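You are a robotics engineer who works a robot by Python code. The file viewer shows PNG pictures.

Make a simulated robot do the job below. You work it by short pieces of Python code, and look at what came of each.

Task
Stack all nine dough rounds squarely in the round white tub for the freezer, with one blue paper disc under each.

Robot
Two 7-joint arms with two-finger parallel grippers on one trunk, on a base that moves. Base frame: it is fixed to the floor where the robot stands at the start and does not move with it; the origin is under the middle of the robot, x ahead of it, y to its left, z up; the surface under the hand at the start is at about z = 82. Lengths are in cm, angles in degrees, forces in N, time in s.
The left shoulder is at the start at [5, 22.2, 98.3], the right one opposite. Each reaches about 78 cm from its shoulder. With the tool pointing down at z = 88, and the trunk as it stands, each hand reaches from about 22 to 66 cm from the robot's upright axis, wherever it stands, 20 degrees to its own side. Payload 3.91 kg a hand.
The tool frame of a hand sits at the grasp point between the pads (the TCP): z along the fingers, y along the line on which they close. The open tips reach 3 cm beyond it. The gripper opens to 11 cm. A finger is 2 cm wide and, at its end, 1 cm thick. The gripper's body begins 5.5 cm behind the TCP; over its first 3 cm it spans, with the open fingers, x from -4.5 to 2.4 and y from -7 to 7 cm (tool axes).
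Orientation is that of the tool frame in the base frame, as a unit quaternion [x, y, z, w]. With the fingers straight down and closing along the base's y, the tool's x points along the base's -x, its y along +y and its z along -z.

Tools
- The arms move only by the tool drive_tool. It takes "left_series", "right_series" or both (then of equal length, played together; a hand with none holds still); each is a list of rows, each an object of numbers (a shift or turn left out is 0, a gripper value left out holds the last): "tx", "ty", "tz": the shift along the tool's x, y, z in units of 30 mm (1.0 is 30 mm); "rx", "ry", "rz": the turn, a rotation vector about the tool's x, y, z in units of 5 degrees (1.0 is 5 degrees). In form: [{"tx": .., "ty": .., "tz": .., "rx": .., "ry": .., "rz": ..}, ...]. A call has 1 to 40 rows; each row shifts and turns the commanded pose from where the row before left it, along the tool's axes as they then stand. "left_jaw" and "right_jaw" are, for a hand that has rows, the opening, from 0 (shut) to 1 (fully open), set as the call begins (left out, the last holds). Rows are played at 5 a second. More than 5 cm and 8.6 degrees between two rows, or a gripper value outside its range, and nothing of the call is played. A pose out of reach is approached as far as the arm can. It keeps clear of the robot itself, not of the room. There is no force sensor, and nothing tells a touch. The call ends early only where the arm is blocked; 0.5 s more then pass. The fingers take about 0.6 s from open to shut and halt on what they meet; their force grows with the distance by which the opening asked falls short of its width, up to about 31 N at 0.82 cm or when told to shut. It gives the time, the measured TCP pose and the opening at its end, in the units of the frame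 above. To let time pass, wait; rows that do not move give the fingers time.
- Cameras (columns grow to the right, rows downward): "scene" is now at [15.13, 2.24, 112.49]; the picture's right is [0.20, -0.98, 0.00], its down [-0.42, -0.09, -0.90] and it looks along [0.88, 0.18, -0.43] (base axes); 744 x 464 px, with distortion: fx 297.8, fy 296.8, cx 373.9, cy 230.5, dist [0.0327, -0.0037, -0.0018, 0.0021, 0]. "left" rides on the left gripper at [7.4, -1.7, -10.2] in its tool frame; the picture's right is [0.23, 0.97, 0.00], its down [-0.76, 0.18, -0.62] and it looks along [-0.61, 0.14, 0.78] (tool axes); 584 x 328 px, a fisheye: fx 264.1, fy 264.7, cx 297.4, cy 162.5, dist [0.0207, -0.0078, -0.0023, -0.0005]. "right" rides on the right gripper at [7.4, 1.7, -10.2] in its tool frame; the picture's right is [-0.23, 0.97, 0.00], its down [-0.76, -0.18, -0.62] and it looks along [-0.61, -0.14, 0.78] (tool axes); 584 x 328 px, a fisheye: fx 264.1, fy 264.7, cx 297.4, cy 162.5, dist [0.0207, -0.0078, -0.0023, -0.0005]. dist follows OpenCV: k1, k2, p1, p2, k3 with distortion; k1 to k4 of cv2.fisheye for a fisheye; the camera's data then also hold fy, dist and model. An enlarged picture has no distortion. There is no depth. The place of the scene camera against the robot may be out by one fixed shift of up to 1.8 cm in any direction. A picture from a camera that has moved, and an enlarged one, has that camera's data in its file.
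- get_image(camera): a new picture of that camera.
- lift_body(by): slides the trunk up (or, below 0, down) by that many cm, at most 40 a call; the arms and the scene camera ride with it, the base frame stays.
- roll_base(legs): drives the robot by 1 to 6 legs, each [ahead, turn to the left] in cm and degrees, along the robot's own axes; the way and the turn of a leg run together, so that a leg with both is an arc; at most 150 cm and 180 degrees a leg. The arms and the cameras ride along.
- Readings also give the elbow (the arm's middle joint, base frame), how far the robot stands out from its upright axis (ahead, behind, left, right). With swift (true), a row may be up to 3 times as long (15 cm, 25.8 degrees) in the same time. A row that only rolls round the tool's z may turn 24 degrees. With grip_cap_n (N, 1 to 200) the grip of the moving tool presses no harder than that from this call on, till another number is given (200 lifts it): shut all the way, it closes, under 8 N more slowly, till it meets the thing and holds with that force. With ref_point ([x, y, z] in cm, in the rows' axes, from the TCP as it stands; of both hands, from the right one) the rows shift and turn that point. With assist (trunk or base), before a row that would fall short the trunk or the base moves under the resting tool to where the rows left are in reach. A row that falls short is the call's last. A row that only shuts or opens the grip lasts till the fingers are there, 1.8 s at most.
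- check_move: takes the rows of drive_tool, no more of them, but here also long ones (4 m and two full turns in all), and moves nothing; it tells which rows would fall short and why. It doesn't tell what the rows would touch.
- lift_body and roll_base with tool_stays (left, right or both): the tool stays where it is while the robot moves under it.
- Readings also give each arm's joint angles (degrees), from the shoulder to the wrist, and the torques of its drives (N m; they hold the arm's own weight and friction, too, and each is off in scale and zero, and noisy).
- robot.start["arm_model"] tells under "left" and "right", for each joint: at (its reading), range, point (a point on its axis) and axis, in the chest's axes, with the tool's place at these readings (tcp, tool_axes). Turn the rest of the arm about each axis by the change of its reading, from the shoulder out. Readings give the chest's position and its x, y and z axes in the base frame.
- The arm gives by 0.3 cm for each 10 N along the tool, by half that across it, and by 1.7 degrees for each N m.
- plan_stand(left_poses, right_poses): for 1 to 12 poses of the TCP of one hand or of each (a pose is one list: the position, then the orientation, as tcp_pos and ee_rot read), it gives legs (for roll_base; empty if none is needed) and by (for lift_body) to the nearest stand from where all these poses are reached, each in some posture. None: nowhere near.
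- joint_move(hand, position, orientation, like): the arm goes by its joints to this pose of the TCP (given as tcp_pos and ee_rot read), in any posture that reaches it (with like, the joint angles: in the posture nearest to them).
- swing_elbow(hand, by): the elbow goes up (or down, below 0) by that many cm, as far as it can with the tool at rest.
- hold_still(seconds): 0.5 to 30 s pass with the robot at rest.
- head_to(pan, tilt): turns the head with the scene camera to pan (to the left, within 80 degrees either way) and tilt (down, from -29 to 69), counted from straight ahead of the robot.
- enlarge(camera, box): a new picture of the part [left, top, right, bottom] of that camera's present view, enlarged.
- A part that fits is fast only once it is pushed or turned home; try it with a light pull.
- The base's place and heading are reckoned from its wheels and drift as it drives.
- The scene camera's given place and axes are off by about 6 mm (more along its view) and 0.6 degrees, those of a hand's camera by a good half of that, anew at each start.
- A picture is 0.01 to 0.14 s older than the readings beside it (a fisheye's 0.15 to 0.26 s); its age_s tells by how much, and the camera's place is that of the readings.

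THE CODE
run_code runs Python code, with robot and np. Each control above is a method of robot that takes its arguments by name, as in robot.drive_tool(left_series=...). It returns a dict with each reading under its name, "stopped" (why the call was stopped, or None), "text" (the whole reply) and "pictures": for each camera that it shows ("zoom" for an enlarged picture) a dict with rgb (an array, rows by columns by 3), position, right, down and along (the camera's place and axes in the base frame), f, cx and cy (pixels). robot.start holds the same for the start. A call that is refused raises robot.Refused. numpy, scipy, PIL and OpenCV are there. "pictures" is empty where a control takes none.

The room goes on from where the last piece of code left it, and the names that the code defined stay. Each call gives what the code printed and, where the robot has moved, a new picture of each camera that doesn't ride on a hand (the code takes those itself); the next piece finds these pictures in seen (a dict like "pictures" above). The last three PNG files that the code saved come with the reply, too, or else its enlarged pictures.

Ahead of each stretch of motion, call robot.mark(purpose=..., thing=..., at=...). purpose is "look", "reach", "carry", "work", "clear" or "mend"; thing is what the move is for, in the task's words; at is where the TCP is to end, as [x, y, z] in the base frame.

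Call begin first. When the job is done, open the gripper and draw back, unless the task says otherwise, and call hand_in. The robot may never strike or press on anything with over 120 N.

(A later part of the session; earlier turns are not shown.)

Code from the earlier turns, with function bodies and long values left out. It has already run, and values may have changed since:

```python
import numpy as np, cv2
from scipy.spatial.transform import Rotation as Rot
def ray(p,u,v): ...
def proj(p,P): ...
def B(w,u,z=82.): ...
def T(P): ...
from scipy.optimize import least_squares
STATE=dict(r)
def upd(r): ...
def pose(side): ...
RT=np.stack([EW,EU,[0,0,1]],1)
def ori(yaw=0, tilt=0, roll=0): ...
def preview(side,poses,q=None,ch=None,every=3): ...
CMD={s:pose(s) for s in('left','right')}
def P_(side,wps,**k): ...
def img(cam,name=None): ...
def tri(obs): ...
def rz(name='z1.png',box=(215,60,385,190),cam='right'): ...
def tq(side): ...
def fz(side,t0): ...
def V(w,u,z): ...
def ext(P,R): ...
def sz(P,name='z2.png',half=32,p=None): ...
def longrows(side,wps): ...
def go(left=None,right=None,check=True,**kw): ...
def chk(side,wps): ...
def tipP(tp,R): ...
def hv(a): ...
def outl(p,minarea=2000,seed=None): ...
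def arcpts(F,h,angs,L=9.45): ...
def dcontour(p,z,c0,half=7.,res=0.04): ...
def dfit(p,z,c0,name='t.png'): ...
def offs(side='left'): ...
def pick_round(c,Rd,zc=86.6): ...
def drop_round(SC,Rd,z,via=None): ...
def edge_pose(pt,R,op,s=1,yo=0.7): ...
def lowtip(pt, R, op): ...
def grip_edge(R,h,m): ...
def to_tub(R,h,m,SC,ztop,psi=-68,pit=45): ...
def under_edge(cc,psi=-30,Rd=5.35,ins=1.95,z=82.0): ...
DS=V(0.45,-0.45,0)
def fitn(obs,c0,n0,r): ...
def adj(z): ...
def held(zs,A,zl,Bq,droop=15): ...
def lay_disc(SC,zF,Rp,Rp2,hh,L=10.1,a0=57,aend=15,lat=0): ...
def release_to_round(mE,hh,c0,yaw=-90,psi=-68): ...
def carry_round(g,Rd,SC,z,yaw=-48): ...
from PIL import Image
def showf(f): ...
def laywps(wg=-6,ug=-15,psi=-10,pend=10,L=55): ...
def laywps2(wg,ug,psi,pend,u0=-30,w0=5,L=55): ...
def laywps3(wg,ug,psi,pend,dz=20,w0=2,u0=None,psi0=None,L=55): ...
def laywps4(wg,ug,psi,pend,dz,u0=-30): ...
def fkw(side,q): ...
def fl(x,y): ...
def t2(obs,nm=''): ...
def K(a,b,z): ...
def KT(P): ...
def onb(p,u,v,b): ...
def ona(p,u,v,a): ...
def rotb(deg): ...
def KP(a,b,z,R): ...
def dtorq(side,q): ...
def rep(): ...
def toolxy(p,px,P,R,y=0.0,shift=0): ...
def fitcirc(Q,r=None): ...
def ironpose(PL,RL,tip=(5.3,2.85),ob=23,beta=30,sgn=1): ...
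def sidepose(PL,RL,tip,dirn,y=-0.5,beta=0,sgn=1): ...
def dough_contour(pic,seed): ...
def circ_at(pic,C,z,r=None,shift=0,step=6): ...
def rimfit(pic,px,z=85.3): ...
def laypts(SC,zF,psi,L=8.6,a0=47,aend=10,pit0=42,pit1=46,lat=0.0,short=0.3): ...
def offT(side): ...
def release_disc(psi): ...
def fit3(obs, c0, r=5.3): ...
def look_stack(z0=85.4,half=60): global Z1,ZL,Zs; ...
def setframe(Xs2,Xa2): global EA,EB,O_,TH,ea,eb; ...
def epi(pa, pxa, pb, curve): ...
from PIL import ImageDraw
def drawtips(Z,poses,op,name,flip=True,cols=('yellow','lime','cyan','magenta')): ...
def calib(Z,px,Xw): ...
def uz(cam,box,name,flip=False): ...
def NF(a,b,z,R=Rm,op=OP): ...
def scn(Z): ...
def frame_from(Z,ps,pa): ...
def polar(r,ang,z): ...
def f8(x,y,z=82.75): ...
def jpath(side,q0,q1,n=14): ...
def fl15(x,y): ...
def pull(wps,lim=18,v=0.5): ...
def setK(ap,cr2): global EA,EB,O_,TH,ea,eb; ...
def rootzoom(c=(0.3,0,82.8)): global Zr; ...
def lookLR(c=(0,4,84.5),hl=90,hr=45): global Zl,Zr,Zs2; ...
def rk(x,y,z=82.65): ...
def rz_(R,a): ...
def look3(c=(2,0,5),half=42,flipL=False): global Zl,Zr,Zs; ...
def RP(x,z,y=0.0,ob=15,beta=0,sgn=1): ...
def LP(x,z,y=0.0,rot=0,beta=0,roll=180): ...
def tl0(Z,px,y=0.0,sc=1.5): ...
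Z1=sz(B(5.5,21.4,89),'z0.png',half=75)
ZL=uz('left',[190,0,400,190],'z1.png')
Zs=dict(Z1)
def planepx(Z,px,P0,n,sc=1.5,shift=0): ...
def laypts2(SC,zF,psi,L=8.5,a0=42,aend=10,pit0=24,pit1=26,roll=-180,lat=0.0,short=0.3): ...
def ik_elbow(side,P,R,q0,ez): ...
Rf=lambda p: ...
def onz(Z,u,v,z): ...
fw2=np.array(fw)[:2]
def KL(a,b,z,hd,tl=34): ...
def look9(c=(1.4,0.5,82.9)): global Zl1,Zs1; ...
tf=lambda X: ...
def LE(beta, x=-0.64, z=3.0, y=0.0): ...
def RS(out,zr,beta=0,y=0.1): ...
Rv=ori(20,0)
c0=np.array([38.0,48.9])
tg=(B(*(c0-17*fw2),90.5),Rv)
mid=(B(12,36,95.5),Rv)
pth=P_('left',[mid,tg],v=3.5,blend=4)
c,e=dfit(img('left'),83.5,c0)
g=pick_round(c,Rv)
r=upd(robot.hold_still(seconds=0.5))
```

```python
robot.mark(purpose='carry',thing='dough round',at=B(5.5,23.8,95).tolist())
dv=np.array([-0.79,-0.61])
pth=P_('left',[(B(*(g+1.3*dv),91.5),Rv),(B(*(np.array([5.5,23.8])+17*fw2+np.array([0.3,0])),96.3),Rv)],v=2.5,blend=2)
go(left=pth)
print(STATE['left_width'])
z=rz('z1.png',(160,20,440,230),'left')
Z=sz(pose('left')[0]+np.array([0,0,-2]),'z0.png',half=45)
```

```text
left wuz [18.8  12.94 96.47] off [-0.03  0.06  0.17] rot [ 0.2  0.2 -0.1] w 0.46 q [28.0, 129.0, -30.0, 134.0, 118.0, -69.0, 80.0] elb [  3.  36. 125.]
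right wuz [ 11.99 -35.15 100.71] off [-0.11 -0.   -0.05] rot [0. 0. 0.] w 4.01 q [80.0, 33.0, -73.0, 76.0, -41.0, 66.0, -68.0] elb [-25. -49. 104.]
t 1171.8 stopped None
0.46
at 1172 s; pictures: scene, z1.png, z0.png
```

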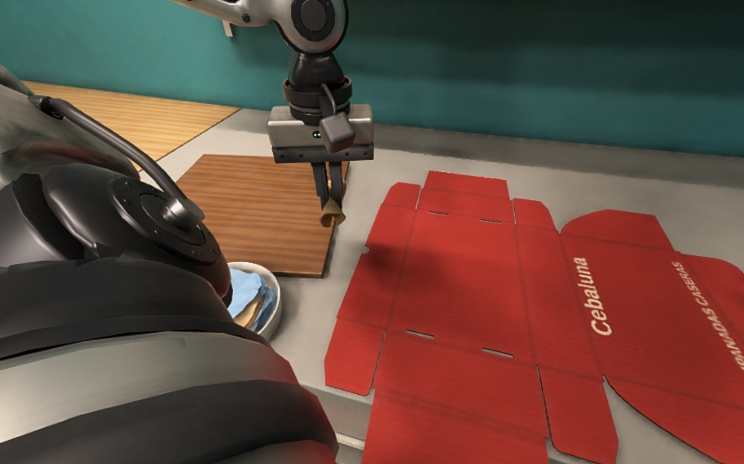

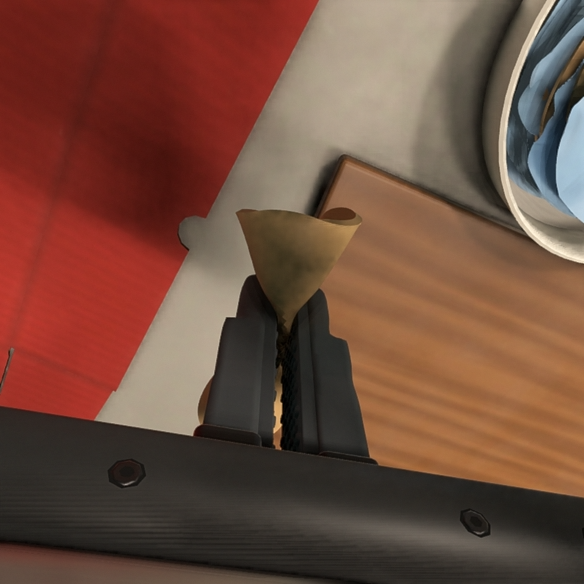

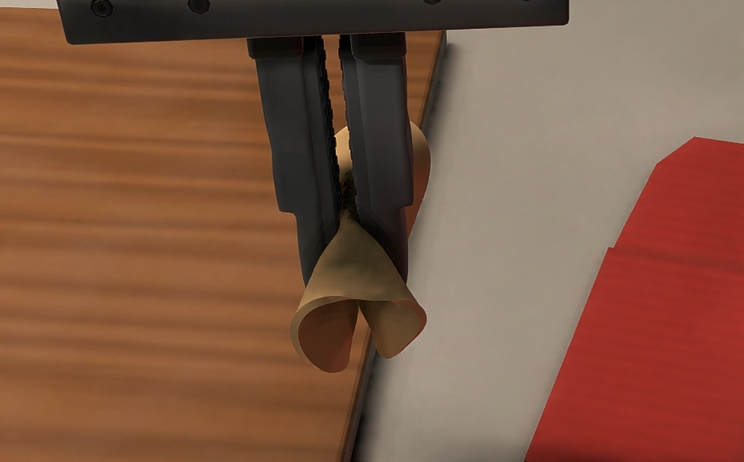

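```python
r=upd(robot.roll_base(legs=[[-17,0]])); print(r['stopped'],STATE['robot x, y, heading'])
for s in CMD: CMD[s]=pose(s)
print(T(pose('left')[0]),STATE['left_width'])
look_stack(half=60)
```

```text
None [1.69, 11.09, -27.9]
[ 5.77 24.11 96.42] 0.46
at 1173 s; pictures: scene, z0.png, z1.png
```

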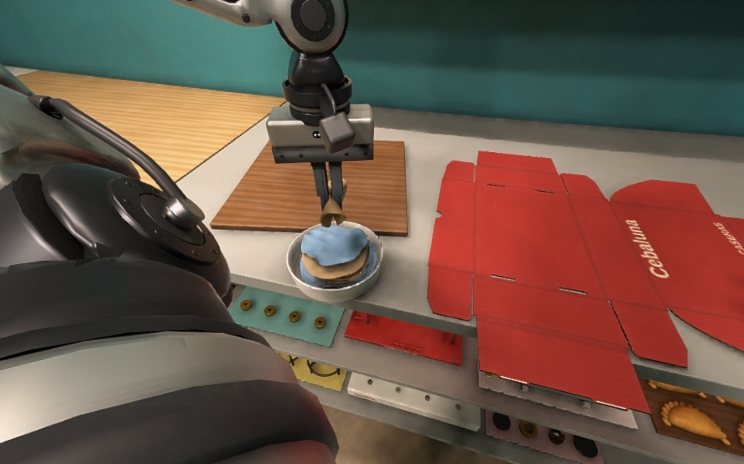

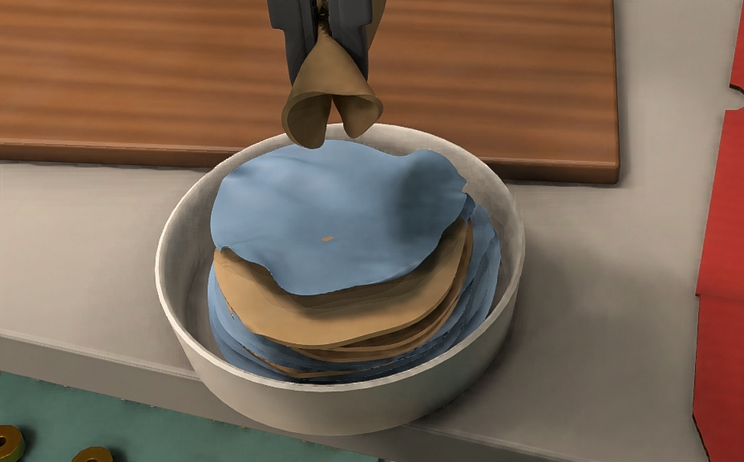

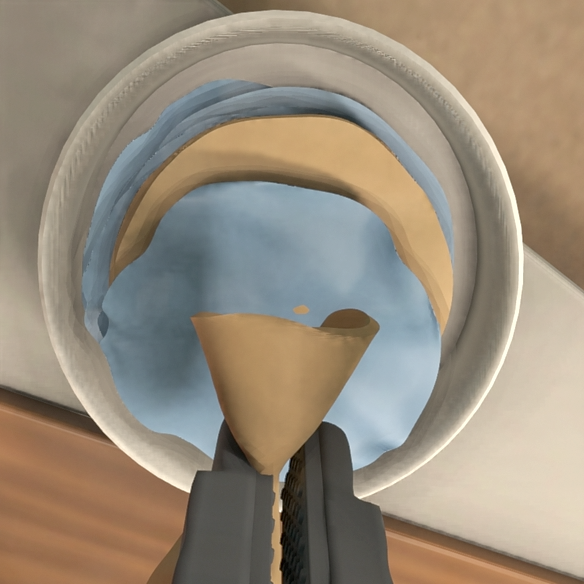

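```python
rl=[(38,260),(48,185),(85,110),(150,50),(220,17),(290,10),(370,27),(450,85),(505,170),(523,250),(510,340),(465,425),(400,478),(130,455),(75,385),(48,320)]
rs=[(155,262),(175,205),(225,160),(270,138),(400,127),(470,155),(515,205),(525,255),(505,315),(450,365),(380,387),(300,390),(225,367),(170,315)]
for Z,p in ((ZL,rl),(Zs,rs)): print(fitcirc(np.array([onz(Z,u,v,85.3)[:2] for u,v in p]))[0])
print(fit3([(ZL,rl),(Zs,rs)],[5.3,23.8,85.3],r=7.5))
Pl,Rl=pose('left')
for a,b in (((383,105),(192,318)),((283,118),(379,325)),((335,94),(280,319)),((327,239),(301,310))):
    X,e=tri([(Zs,*a),(ZL,*b)]); print(T(X).round(2),(Rl.T@(X-Pl)).round(2),e)
```

```text
[ 5.85 23.31  7.36]
[ 5.4  23.84  7.46]
(array([ 5.86, 23.57, 84.97, -0.01, -0.01]), 0.25)
[ 4.12 20.73 94.24] [ 2.7  -2.6   2.21] [[10.1, -2.0], [19.4, 1.8]]
[ 2.44 23.68 94.25] [3.26 0.75 2.18] [[10.5, 1.5], [17.8, 6.5]]
[ 3.   21.92 95.28] [ 3.35 -1.1   1.16] [[11.2, -0.4], [21.4, 4.7]]
[ 5.21 24.03 85.62] [ 0.53  0.2  10.8 ] [[9.0, -0.1], [11.4, 2.8]]
at 1173 s; pictures: none, as the robot has not moved
```

```python
Zf=sz(Pl+np.array([0,0,-2]),'z0.png',half=45); Zf=dict(Zf); Zf['position']=np.array(Zf['position'])+DS
pL=img('left'); Zg=uz('left',[225,70,375,220],'z1.png')
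drawtips(Zf,[(Pl,Rl)],0.46,'s.png',flip=False); drawtips(Zg,[(Pl,Rl)],0.46,'l.png',flip=False)
for Z in (Zf,Zg): print([(proj(Z,Pl+Rl@np.array([1.0,0,z]))[0]).round(0) for z in (-5,-2,0,3)])
im=Image.fromarray(Zf['rgb']); d=ImageDraw.Draw(im)
for x in (1,-1):
    for y in (0.23,-0.23):
        d.line([tuple(proj(Zf,Pl+Rl@np.array([x,y,z]))[0]) for z in (-5,3)],fill='yellow' if x>0 else 'cyan')
im.resize((1116,693),Image.BICUBIC).save('s.png')
```

```text
[array([321.,  20.]), array([336., 130.]), array([345., 198.]), array([358., 290.])]
[array([381., 584.]), array([356., 363.]), array([345., 263.]), array([333., 154.])]
at 1173 s; pictures: z1.png, l.png, s.png
```

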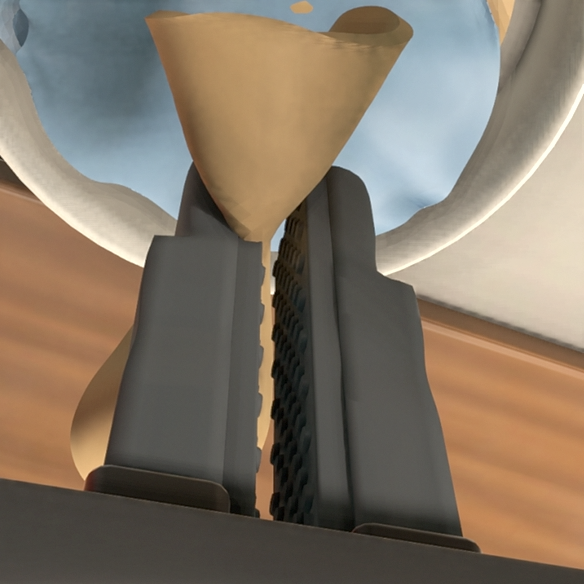

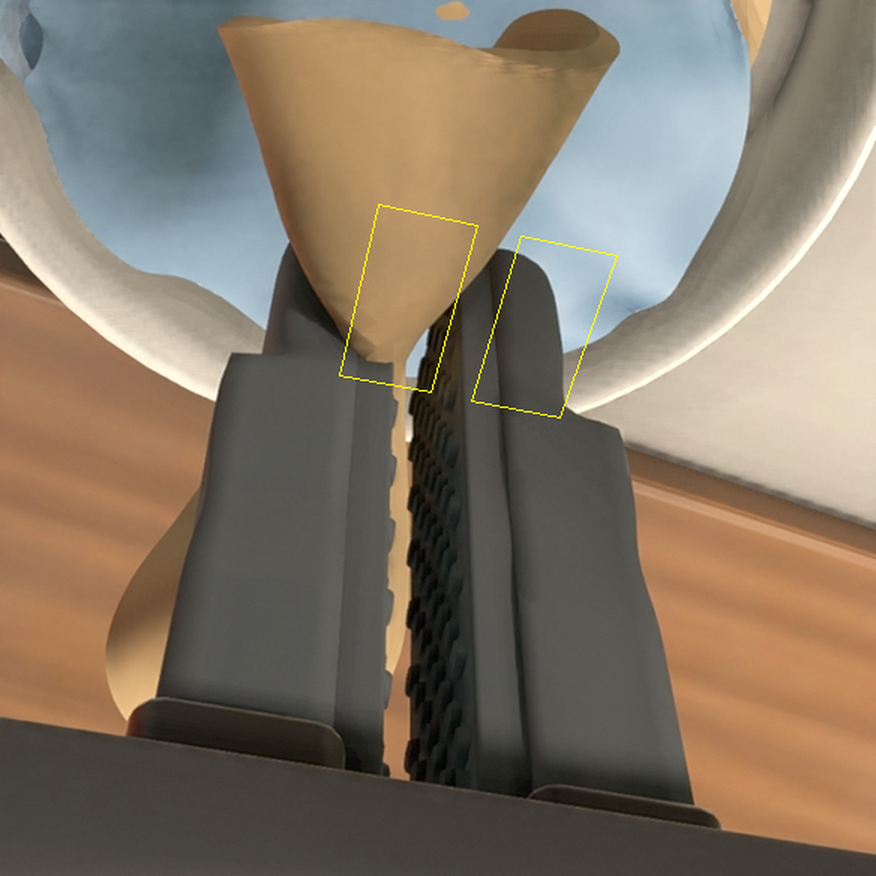

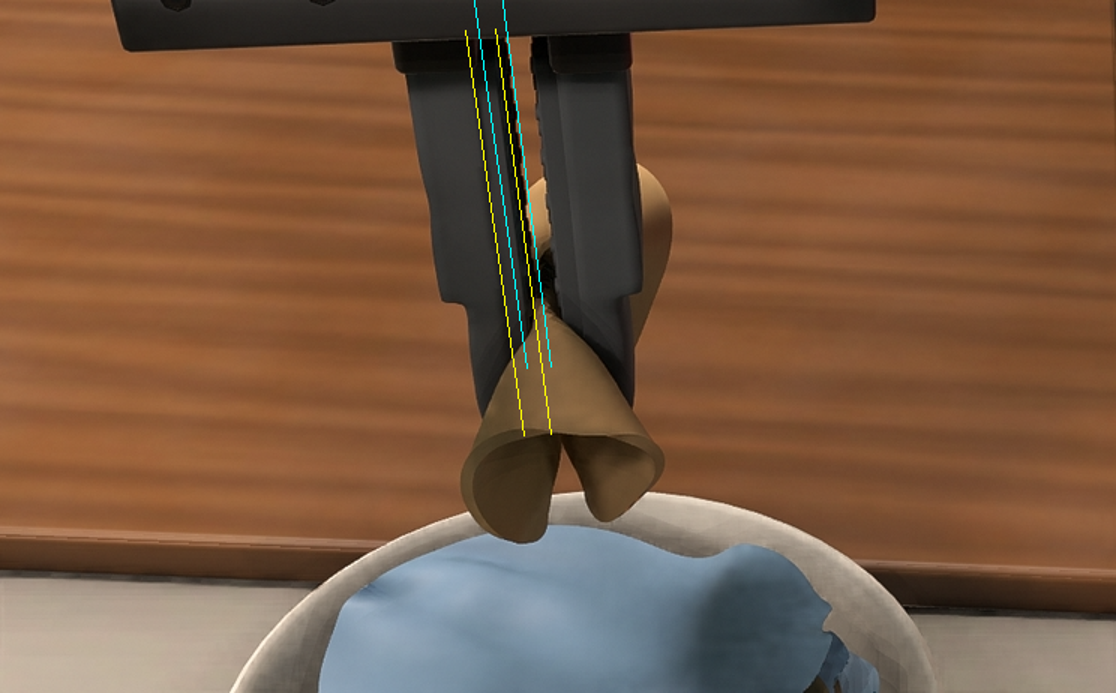

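```python
print({k:(np.round(v,3) if not hasattr(v,'shape') else None) for k,v in Zg.items() if k not in ('rgb',) and not isinstance(v,str)})
print({k:(np.round(v,3) if not hasattr(v,'shape') else None) for k,v in pL.items() if k not in ('rgb',) and not isinstance(v,str)})
print(Rl.T@(np.array(pL['position'])-Pl), Rl.T@(np.array(Zg['position'])-Pl))
print(STATE['left_tcp_pos'],Pl)
```

```text
{'position': None, 'right': None, 'down': None, 'along': None, 'f': np.float64(961.7), 'cx': np.float64(281.1), 'cy': np.float64(362.8), 'age_s': np.float64(0.19)}
{'position': None, 'right': None, 'down': None, 'along': None, 'f': np.float64(264.1), 'cx': np.float64(297.4), 'cy': np.float64(162.5), 'fy': np.float64(264.7), 'dist': None, 'age_s': np.float64(0.19)}
[  7.14  -2.34 -10.17] [  7.14  -2.34 -10.17]
[41.17, 34.04, 96.42] [41.17 34.04 96.42]
at 1173 s; pictures: none, as the robot has not moved
```

```python
dl=[(103,305),(115,275),(150,245),(170,205),(215,183),(290,185),(370,207),(400,260),(435,300),(440,360),(405,440),(355,470),(190,440),(140,420),(105,365)]
print('disc9',fitcirc(np.array([onz(ZL,u,v,86.6)[:2] for u,v in dl])))
r8=[(110,270),(128,205),(165,160),(230,122),(300,114),(360,125),(410,175),(445,245),(453,300),(443,345)]
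print('round8',fitcirc(np.array([onz(ZL,u,v,85.5)[:2] for u,v in r8]),5.0)[0],fitcirc(np.array([onz(ZL,u,v,85.5)[:2] for u,v in r8]))[0])
print('rim',fitcirc(np.array([onz(ZL,u,v,85.3)[:2] for u,v in rl]))[0])
```

```text
disc9 (array([ 6.63, 23.58,  4.84]), array([ 0.34,  0.21, -0.24,  0.09,  0.02, -0.24, -0.03, -0.38,  0.09,  0.21,  0.32,  0.01, -0.81,  0.04,  0.37]))
round8 [ 5.53 23.19  5.3 ] [ 5.8  23.28  5.23]
rim [ 5.85 23.31  7.36]
at 1173 s; pictures: none, as the robot has not moved
```

```python
go(left=P_('left',[(B(6.0,23.65,95.2),Rv)],v=1.2),quiet=True)
print(T(pose('left')[0]))
robot.mark(purpose='clear',thing='dough round',at=B(6.0,23.65,95.2).tolist())
go(left=[CMD['left']]*4,lj=5)
look_stack(half=45)
```

```text
[ 6.14 23.49 95.26]
left wuz [ 6.14 23.54 95.26] off [ 0.14 -0.11  0.06] rot [-0.3  0.2 -0.1] w 5.02 q [24.0, 127.0, -29.0, 134.0, 116.0, -68.0, 82.0] elb [ -8.  46. 124.]
right wuz [ -0.86 -24.06 100.92] off [ 0.16 -0.15 -0.01] rot [ 0.3 -0.1  0.1] w 4.01 q [80.0, 33.0, -73.0, 76.0, -41.0, 66.0, -68.0] elb [-38. -37. 104.]
t 1176.0 stopped None
at 1176 s; pictures: scene, z0.png, z1.png
```

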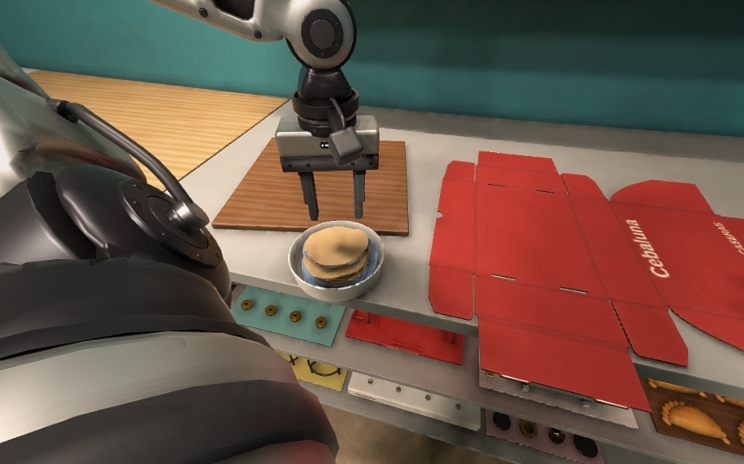

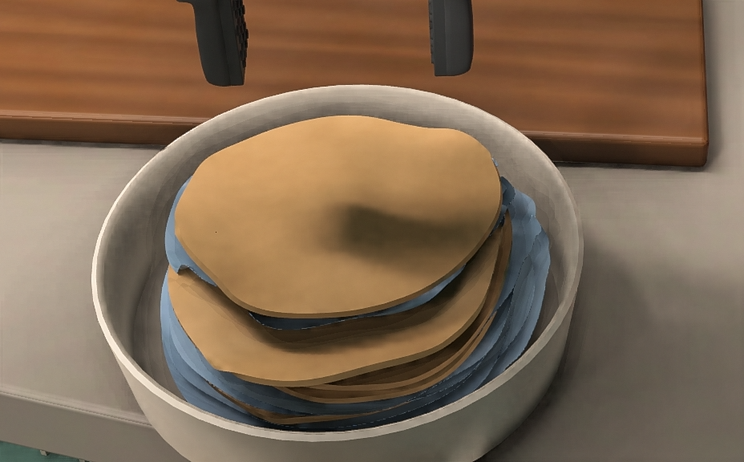

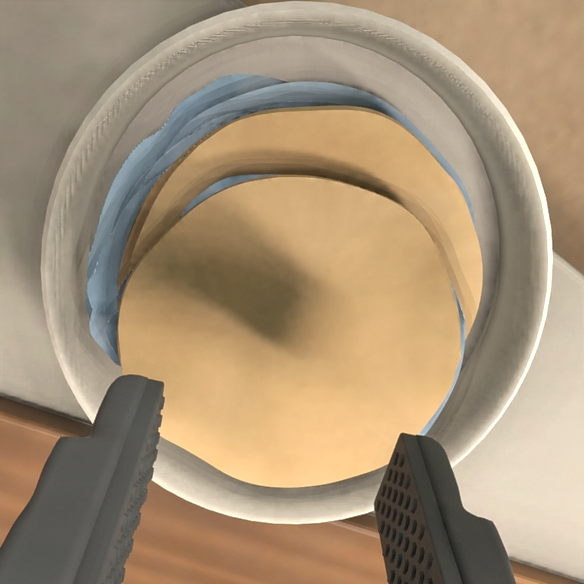

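```python
Pl,Rl=pose('left')
ZLc=dict(ZL); ZLc['position']=np.array(ZL['position'])+Rl@np.array([0.26,0.7,0])
rl=[(41,260),(52,180),(90,100),(160,42),(230,10),(300,1),(385,18),(470,75),(530,165),(552,260),(535,355),(490,432),(455,467),(370,513),(290,523),(200,506),(95,420),(52,335)]
rs=[(93,280),(110,210),(160,155),(240,107),(350,85),(450,98),(530,140),(575,200),(583,255),(560,330),(490,395),(400,430),(310,440),(220,425),(140,380),(100,325)]
r9l=[(119,330),(125,285),(160,238),(205,200),(270,178),(340,183),(400,208),(440,260),(462,330),(450,390),(420,430),(380,468),(320,483),(265,487),(215,465),(165,440)]
r9s=[(175,225),(185,185),(215,152),(280,127),(350,115),(420,127),(465,133),(495,165),(500,205),(470,255),(420,290),(350,311),(280,315),(235,295),(195,258)]
print('rim',fit3([(ZLc,rl),(Zs,rs)],[5.3,23.8,85.3],r=7.45))
for Z,p in ((ZLc,rl),(Zs,rs)): print(fitcirc(np.array([onz(Z,u,v,85.3)[:2] for u,v in p]))[0])
print('r9',fit3([(ZLc,r9l),(Zs,r9s)],[5.8,23.8,86.5],r=5.0))
for z in (86.0,86.5,87.0):
    print(z,[fitcirc(np.array([onz(Z,u,v,z)[:2] for u,v in p]))[0].round(2) for Z,p in ((ZLc,r9l),(Zs,r9s))])
r8l=[(118,285),(135,215),(175,160),(230,125),(300,108),(370,110),(420,145),(465,205),(483,270),(475,320)]
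r8s=[(168,275),(185,330),(225,370),(290,383),(370,368),(440,345),(485,290),(503,230)]
for z in (85.0,85.5):
    print('r8',z,[fitcirc(np.array([onz(Z,u,v,z)[:2] for u,v in p]))[0].round(2) for Z,p in ((ZLc,r8l),(Zs,r8s))])
```

```text
rim (array([ 5.27, 24.01, 85.4 ,  0.02, -0.03]), 0.18)
[ 5.1  24.29  7.44]
[ 5.43 23.87  7.44]
r9 (array([ 5.95, 24.37, 86.24,  0.13,  0.06]), 0.22)
86.0 [array([ 5.76, 24.56,  4.84]), array([ 6.28, 24.19,  4.65])]
86.5 [array([ 5.6 , 24.43,  4.71]), array([ 5.81, 23.97,  4.58])]
87.0 [array([ 5.44, 24.31,  4.59]), array([ 5.34, 23.76,  4.51])]
r8 85.0 [array([ 4.99, 24.38,  5.39]), array([ 5.33, 24.16,  5.14])]
r8 85.5 [array([ 4.85, 24.27,  5.26]), array([ 4.89, 23.95,  5.06])]
at 1176 s; pictures: none, as the robot has not moved
```

```python
# align the two cameras on the tub rim, then triangulate
ZLd=dict(ZLc); ZLd['position']=np.array(ZLc['position'])+V(0.33,-0.42,0)
L9=r9l+[r9l[0]]
idx=[(7,11),(8,12),(9,13),(10,14),(11,15),(12,16),(13,17),(14,17),(0,2),(0,4),(1,5),(2,6),(3,7),(4,8),(5,9)]
Q=[]
for q,(i,j) in zip(r9s,idx):
    X,e=epi(Zs,q,ZLd,L9[i:j]); Q.append(T(X)); print(q,T(X).round(2),e)
for q,(i,j) in zip(r8s,[(7,10),(6,10),(5,9),(3,7),(2,6),(1,5),(0,3),(0,2)]):
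    X,e=epi(Zs,q,ZLd,r8l[i:j]); print('r8',q,T(X).round(2),e)
Zq=sz(B(5.5,23.9,85.8),'s.png',half=36); Image.open('s.png').resize((1116,693),Image.BICUBIC).save('s.png')
pR=img('right'); print(proj(pR,B(5.5,23.9,85.8)),T(np.array(pR['position'])))
```

```text
(175, 225) [ 4.1  28.64 86.13] 0.1
(185, 185) [ 3.85 27.82 88.22] 3.6
(215, 152) [ 7.27 28.69 86.29] 0.1
(280, 127) [ 9.69 27.51 85.52] 1.5
(350, 115) [10.77 25.45 85.59] 1.4
(420, 127) [11.08 23.15 85.31] 0.4
(465, 133) [ 8.72 20.84 87.62] 0.8
(495, 165) [ 7.48 19.53 87.71] 0.1
(500, 205) [ 6.72 19.17 86.84] 0.2
(470, 255) [ 4.75 19.55 86.57] 1.1
(420, 290) [ 3.04 20.53 86.62] 1.1
(350, 311) [ 1.81 22.18 86.6 ] 1.2
(280, 315) [ 1.25 24.09 86.5 ] 0.4
(235, 295) [ 1.55 25.57 86.59] 0.9
(195, 258) [ 2.44 27.15 86.79] 0.8
r8 (168, 275) [ 2.38 28.09 85.85] 3.0
r8 (185, 330) [ 1.03 27.09 85.23] 1.1
r8 (225, 370) [ 0.2  25.53 84.86] 0.5
r8 (290, 383) [-0.07 23.41 85.27] 0.6
r8 (370, 368) [ 0.68 21.27 85.71] 0.1
r8 (440, 345) [ 2.11 19.7  85.52] 1.7
r8 (485, 290) [ 3.87 18.83 86.21] 0.9
r8 (503, 230) [ 5.62 18.77 86.96] 0.0
[[210.42  26.83]] [ -2.76 -30.48 111.59]
at 1176 s; pictures: s.png
```

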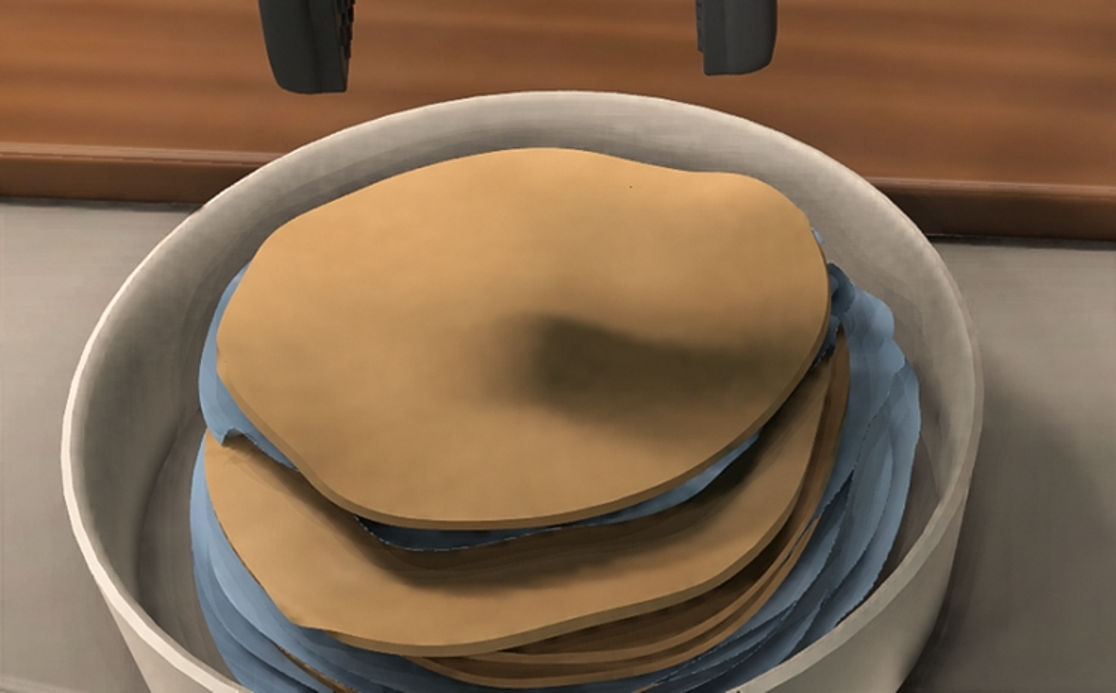

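```python
Zbefore=dict(Zs)
robot.mark(purpose='work',thing='dough round (square the top one)',at=B(5.6,23.7,89.2).tolist())
T0l=tq('left')
go(left=P_('left',[tipP(np.array([6.5,24.2,88.0]),Rv)],v=1.6),lj=3.6,quiet=True)
o=offT('left'); T0l=tq('left')
go(left=P_('left',[tipP(np.array([6.5,24.2,86.2])-o,Rv)],v=0.6),quiet=True)
print(T(pose('left')[0]+3*pose('left')[1][:,2]),offT('left'),fz('left',T0l))
look_stack(half=45); A0=Zs['rgb'].copy(); Image.fromarray(A0).save('a0.png')
go(left=P_('left',[tipP(np.array([5.7,23.7,86.2])-o,Rv)],v=0.3),quiet=True)
print(T(pose('left')[0]+3*pose('left')[1][:,2]),offT('left'),fz('left',T0l))
look_stack(half=45)
```

```text
[ 6.6  24.3  86.18] [ 0.22  0.03 -0.02] [ 2.3 -1.3 -3.3]
[ 5.89 23.75 86.07] [ 0.31 -0.03 -0.13] [ 1.9 -0.2 -1.5]
at 1180 s; pictures: scene, a0.png, z0.png, z1.png
```

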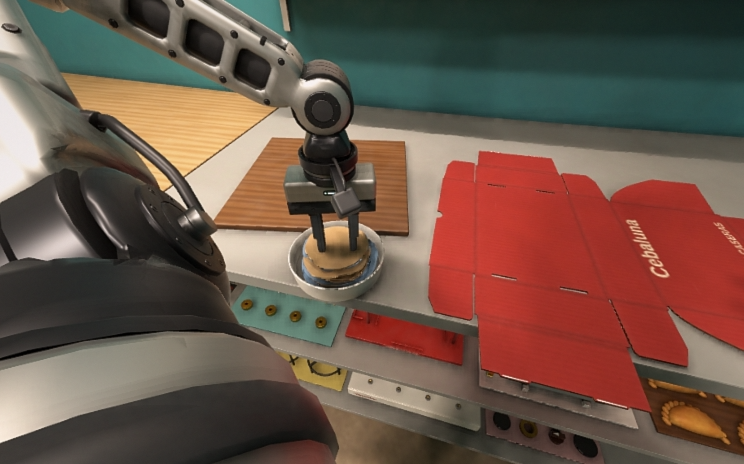

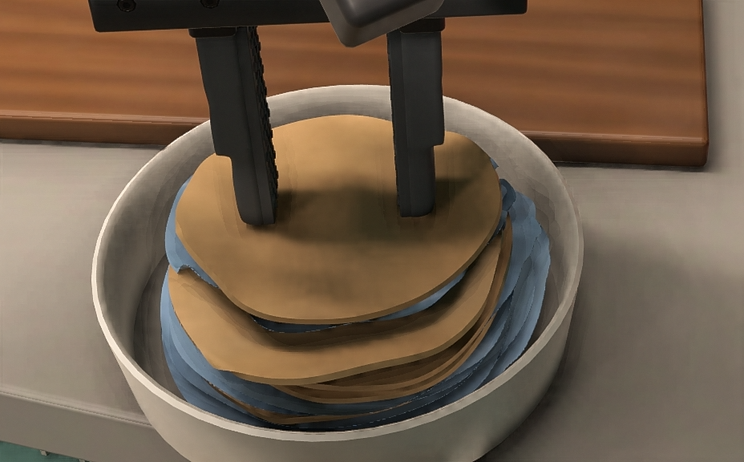

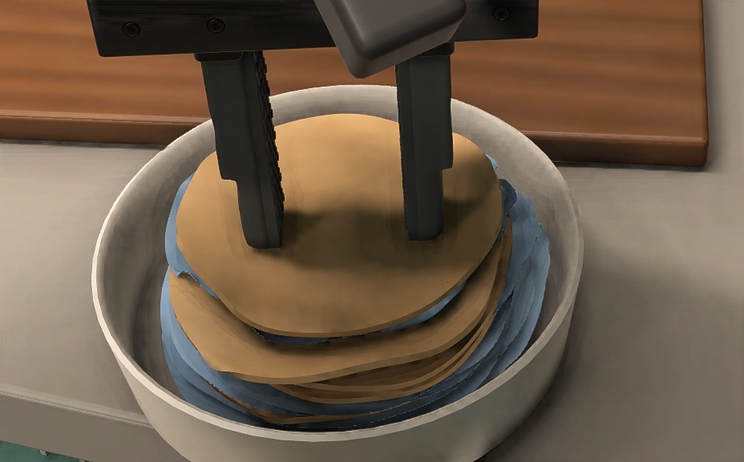

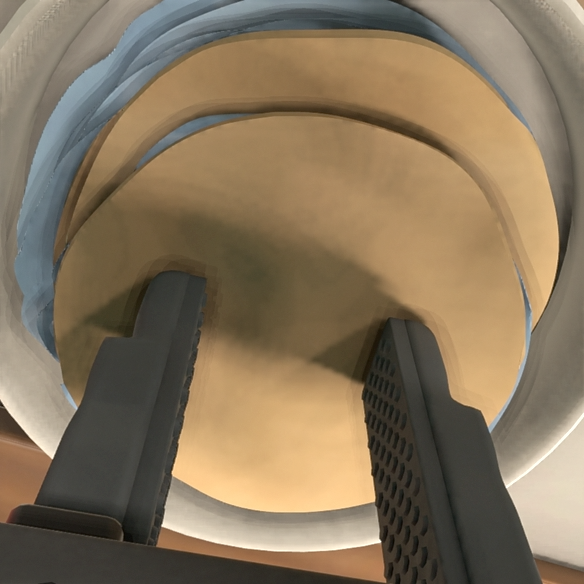

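```python
robot.mark(purpose='clear',thing='dough round',at=B(6,24,92.5).tolist())
go(left=P_('left',[tipP(np.array([6.2,24.0,90.0]),Rv)],v=1.5),quiet=True)
pR=img('right'); u,v=proj(pR,B(5.5,23.9,85.8))[0]; print(u,v)
Zr=uz('right',[u-40,0,u+40,62],'r.png'); im=Image.open('r.png'); im.resize((im.width*2,im.height*2),Image.BICUBIC).save('r.png')
look_stack(half=45)
```

```text
210.38266554858234 26.854758372194198
at 1182 s; pictures: scene, r.png, z0.png, z1.png
```

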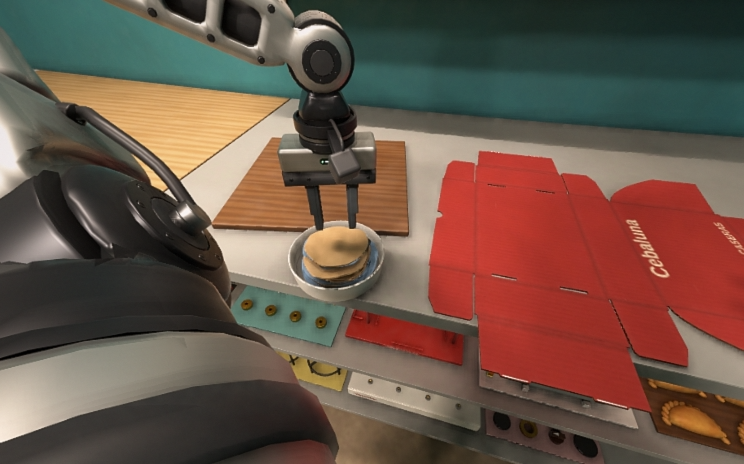

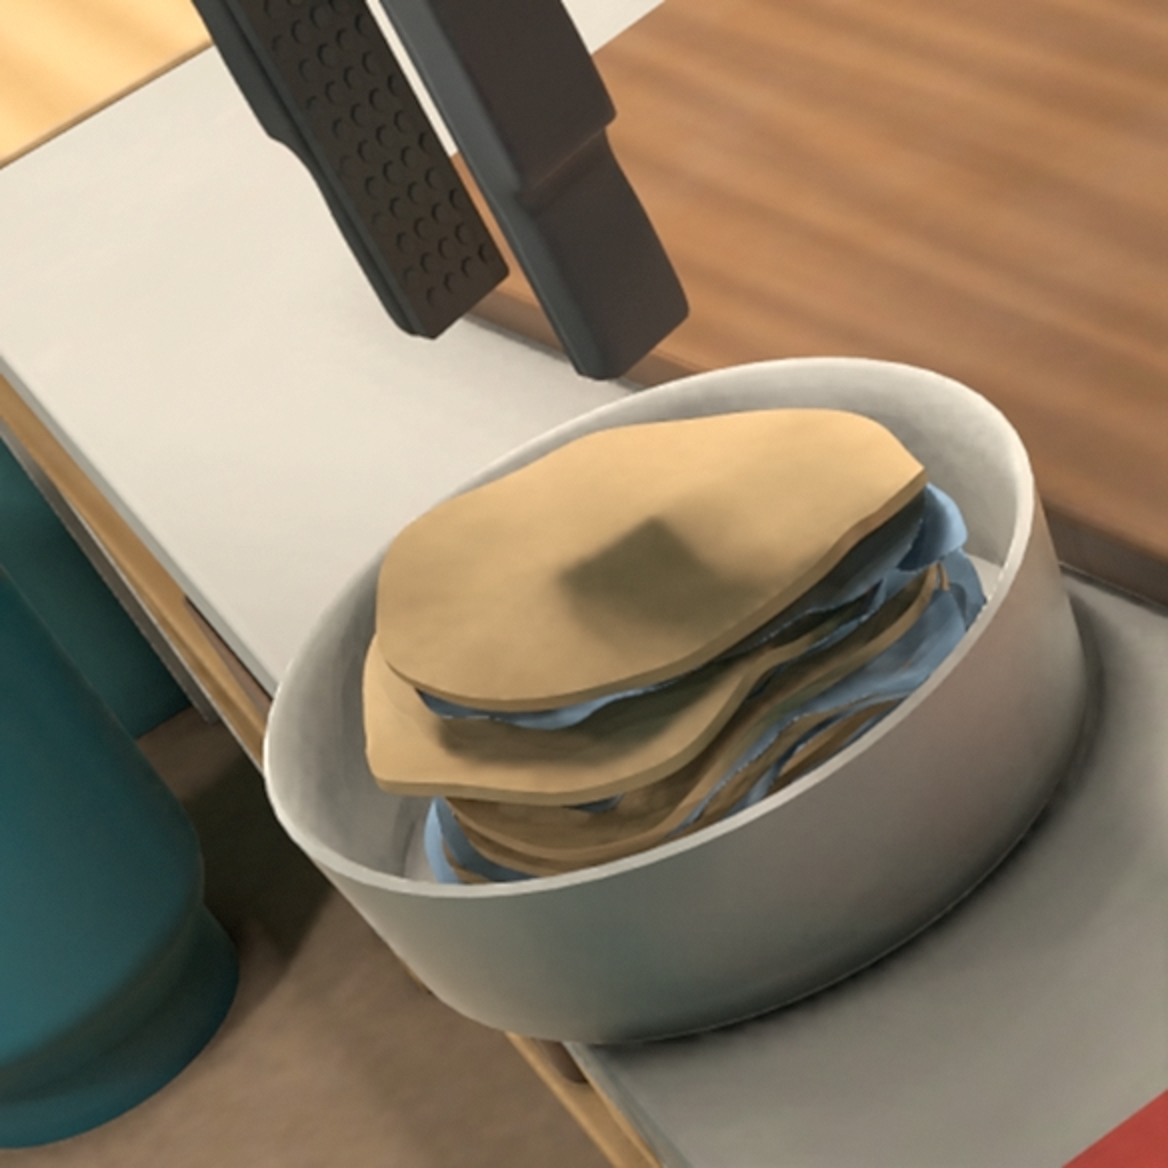

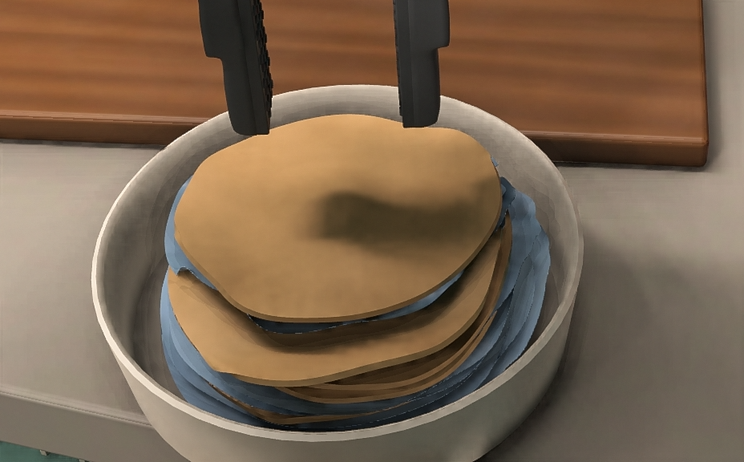

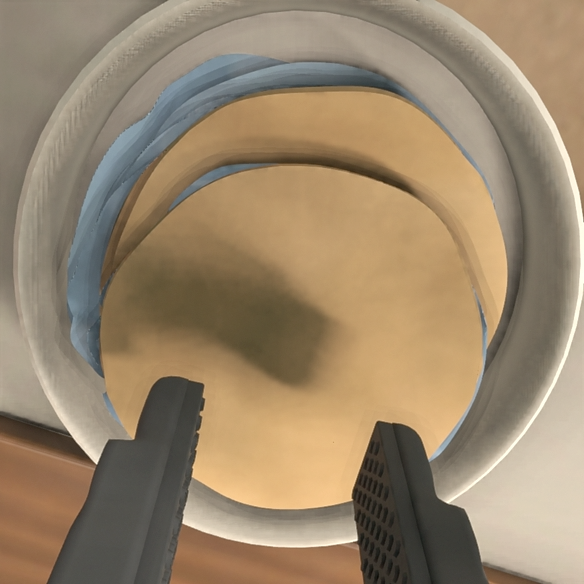

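```python
h=lambda L:[(u/2,v/2) for u,v in L]
rr=h([(265,755),(280,690),(340,605),(440,505),(560,430),(700,372),(830,357),(940,378),(1010,425),(1035,490),(1015,580),(950,680),(850,760),(720,835),(570,880),(440,893),(340,872),(285,825)])
rl=[(14,255),(28,165),(70,85),(130,25),(470,25),(540,100),(578,200),(580,300),(545,400),(490,470),(440,510),(360,541),(280,546),(200,525),(90,455),(40,375)]
Pl,Rl=pose('left'); ZLc=dict(ZL); ZLc['position']=np.array(ZL['position'])+Rl@np.array([0.26,0.7,0])
TC=np.array([5.4,23.9]); 
def align(Z,px,z=85.35,r=7.45):
    def f(s):
        q=dict(Z); q['position']=np.array(Z['position'])+V(*s)
        return np.r_[[np.linalg.norm(onz(q,u,v,z)[:2]-TC)-r for u,v in px],0.15*np.array(s)]
    s=least_squares(f,[0,0,0]); q=dict(Z); q['position']=np.array(Z['position'])+V(*s.x); print(s.x.round(2),round(float(np.std(s.fun)),2)); return q
Ar=align(Zr,rr); Al=align(ZLc,rl); As=align(Zs,rs)
r9r=h([(378,600),(400,535),(450,495),(520,468),(590,435),(680,418),(780,408),(850,412),(890,432),(922,466),(870,510),(820,565),(760,615),(690,660),(620,682),(540,697),(460,695),(405,672),(380,645)])
r9l=[(101,330),(110,280),(150,230),(195,190),(260,166),(340,168),(410,196),(455,245),(483,320),(478,390),(440,450),(400,480),(350,502),(280,510),(220,497),(187,475),(130,438),(106,390)]
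r9s=[(175,225),(185,185),(215,152),(280,127),(350,114),(420,127),(465,133),(495,165),(501,205),(470,258),(420,294),(350,315),(280,318),(235,297),(195,260)]
def fitw(obs,c0,K=3):
    # rim with harmonics in height, fixed arc length
    th=np.linspace(0,2*np.pi,240,endpoint=False)
    def curve(x):
        z=x[2]+sum(x[4+2*k]*np.cos((k+1)*th)+x[5+2*k]*np.sin((k+1)*th) for k in range(K))
        r=x[3]+x[-2]*np.cos(2*th)+x[-1]*np.sin(2*th)
        return np.c_[x[0]+r*np.cos(th),x[1]+r*np.sin(th),z]
    rays=[(T(np.array(Z['position'])),RT.T@ray(Z,u,v)) for Z,px in obs for u,v in px]
    def f(x):
        C=curve(x); out=[]
        for o,d in rays:
            D=C-o; out.append(np.min(np.linalg.norm(D-np.outer(D@d,d),axis=1)))
        return np.r_[out,0.1*x[4:],0.3*(x[3]-4.95)]
    s=least_squares(f,np.r_[c0,4.9,np.zeros(2*K+2)],diff_step=None,x_scale=1.0,jac='3-point')
    C=curve(s.x); return s.x.round(2),C[::20].round(1),round(float(np.sqrt(np.mean(s.fun**2))),2)
print(fitw([(Ar,r9r),(Al,r9l),(As,r9s)],[6,24,86.5]))
r8r=h([(365,660),(365,740),(378,777),(450,787),(550,790),(630,775),(690,740),(745,675),(790,640)])
r8l=[(105,280),(125,215),(165,150),(225,108),(290,93),(380,93),(430,122),(480,185),(506,255),(500,320),(490,350)]
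r8s=[(168,275),(185,330),(225,370),(290,381),(370,366),(440,343),(485,290),(503,230)]
print(fitw([(Ar,r8r),(Al,r8l),(As,r8s)],[5,23.6,85.6],K=3))
```

```text
[-0.02 -0.54  0.06] 0.09
[ 0.29 -0.44  0.02] 0.06
[-0.07  0.01  0.09] 0.04
(array([ 6.16, 24.18, 86.26,  5.  , -0.56, -0.32, -0.14, -0.23, -0.07,  0.02,  0.02,  0.03]), array([[11.2, 24.2, 85.5],
       [10.5, 26.7, 85.4],
       [ 8.7, 28.5, 85.6],
       [ 6.2, 29.2, 86.1],
       [ 3.7, 28.5, 86.5],
       [ 1.8, 26.7, 86.7],
       [ 1.1, 24.2, 86.8],
       [ 1.8, 21.7, 86.6],
       [ 3.7, 19.8, 86.6],
       [ 6.2, 19.2, 86.7],
       [ 8.6, 19.9, 86.6],
       [10.5, 21.7, 86. ]]), 0.08)
(array([ 4.83, 23.75, 85.45,  5.01, -0.34, -0.54, -0.31, -0.6 , -0.03, -0.47,  0.06, -0.11]), array([[ 9.9, 23.8, 84.8],
       [ 9.1, 26.2, 83.7],
       [ 7.3, 28. , 84.5],
       [ 4.8, 28.7, 85.7],
       [ 2.3, 28.1, 85.8],
       [ 0.4, 26.3, 85.4],
       [-0.2, 23.8, 85.5],
       [ 0.5, 21.3, 85.8],
       [ 2.4, 19.5, 85.7],
       [ 4.8, 18.8, 85.8],
       [ 7.4, 19.4, 86.5],
       [ 9.3, 21.2, 86.3]]), 0.06)
at 1182 s; pictures: none, as the robot has not moved
```

```python
e18=hv(18)[:2]
Rq=ori(-72,0)
ax=np.array([5.3,24.25])
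robot.mark(purpose='work',thing='dough round (square the top two)',at=B(*ax,88.1).tolist())
def SQ(s_far,zfar,tilt,op=11.0):
    # far pad's tip at s_far along e18 from the axis, height zfar; tilt>0 raises the near finger
    R=Rq@Rot.from_euler('x',tilt*SG,degrees=True).as_matrix()
    pf=B(*(ax+s_far*e18),zfar)
    return (pf-R@np.array([0,op/2,3.0]),R)
print(RT.T@Rq[:,1])
SG=1; P,R=SQ(6,85,7); 
if T(P+R@np.array([0,-5.5,3]))[2]<85: SG=-1
P,R=SQ(6,85,7); print(SG,T(P+R@np.array([0,-5.5,3])),T(P+R@np.array([0,5.5,3])))
pth=P_('left',[SQ(6.05,88.3,7)],v=2,va=8); preview('left',pth,every=5)
go(left=pth,lj=11)
def look_sq():
    global Z1,ZL,Zs,Zr
    p=img('scene'); Z1=sz(B(5.5,23.9,86),'z0.png',half=48,p=p); Zs=dict(Z1); Zs['position']=np.array(Z1['position'])+DS
    L=img('left'); u,v=proj(L,B(5.3,24.2,85.5))[0]; ZL=uz('left',[max(u-150,0),max(v-120,0),u+150,v+110],'z1.png'); Image.open('z1.png').resize((1022,1022),Image.BICUBIC).save('z1.png')
    pR=img('right'); u,v=proj(pR,B(5.5,23.9,85.8))[0]; Zr=uz('right',[u-40,0,u+40,62],'r.png'); im=Image.open('r.png'); im.resize((im.width*2,im.height*2),Image.BICUBIC).save('r.png')
look_sq()
```

```text
[0.95 0.31 0.  ]
1 [ 0.62 22.73 86.34] [11.01 26.1  85.  ]
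0 [ 6.2 24.  93. ] [ 24. 126. -34. 135. 111. -64.  80.] 0.0 elbow [ -7.  47. 124.]
5 [ 6.2 24.2 92.6] [ 30. 122. -39. 134. 111. -68.  42.] 0.0 elbow [ -7.  48. 121.]
10 [ 6.2 24.4 92.1] [ 35. 118. -42. 132. 111. -73.   4.] 0.0 elbow [ -7.  49. 119.]
13 [ 6.2 24.5 91.9] [ 36. 116. -43. 131. 111. -75. -12.] 0.0 elbow [ -6.  49. 118.]
left wuz [ 6.42 24.56 91.98] off [0.21 0.02 0.03] rot [ 0.1  0.4 -0.2] w 11.0 q [36.0, 116.0, -42.0, 130.0, 111.0, -76.0, -12.0] elb [ -6.  49. 118.]
right wuz [ -0.85 -24.06 100.91] off [ 0.17 -0.15 -0.02] rot [ 0.3 -0.1  0.1] w 4.01 q [80.0, 33.0, -73.0, 76.0, -41.0, 66.0, -68.0] elb [-38. -37. 104.]
t 1185.1 stopped None
at 1185 s; pictures: scene, z0.png, z1.png, r.png
```

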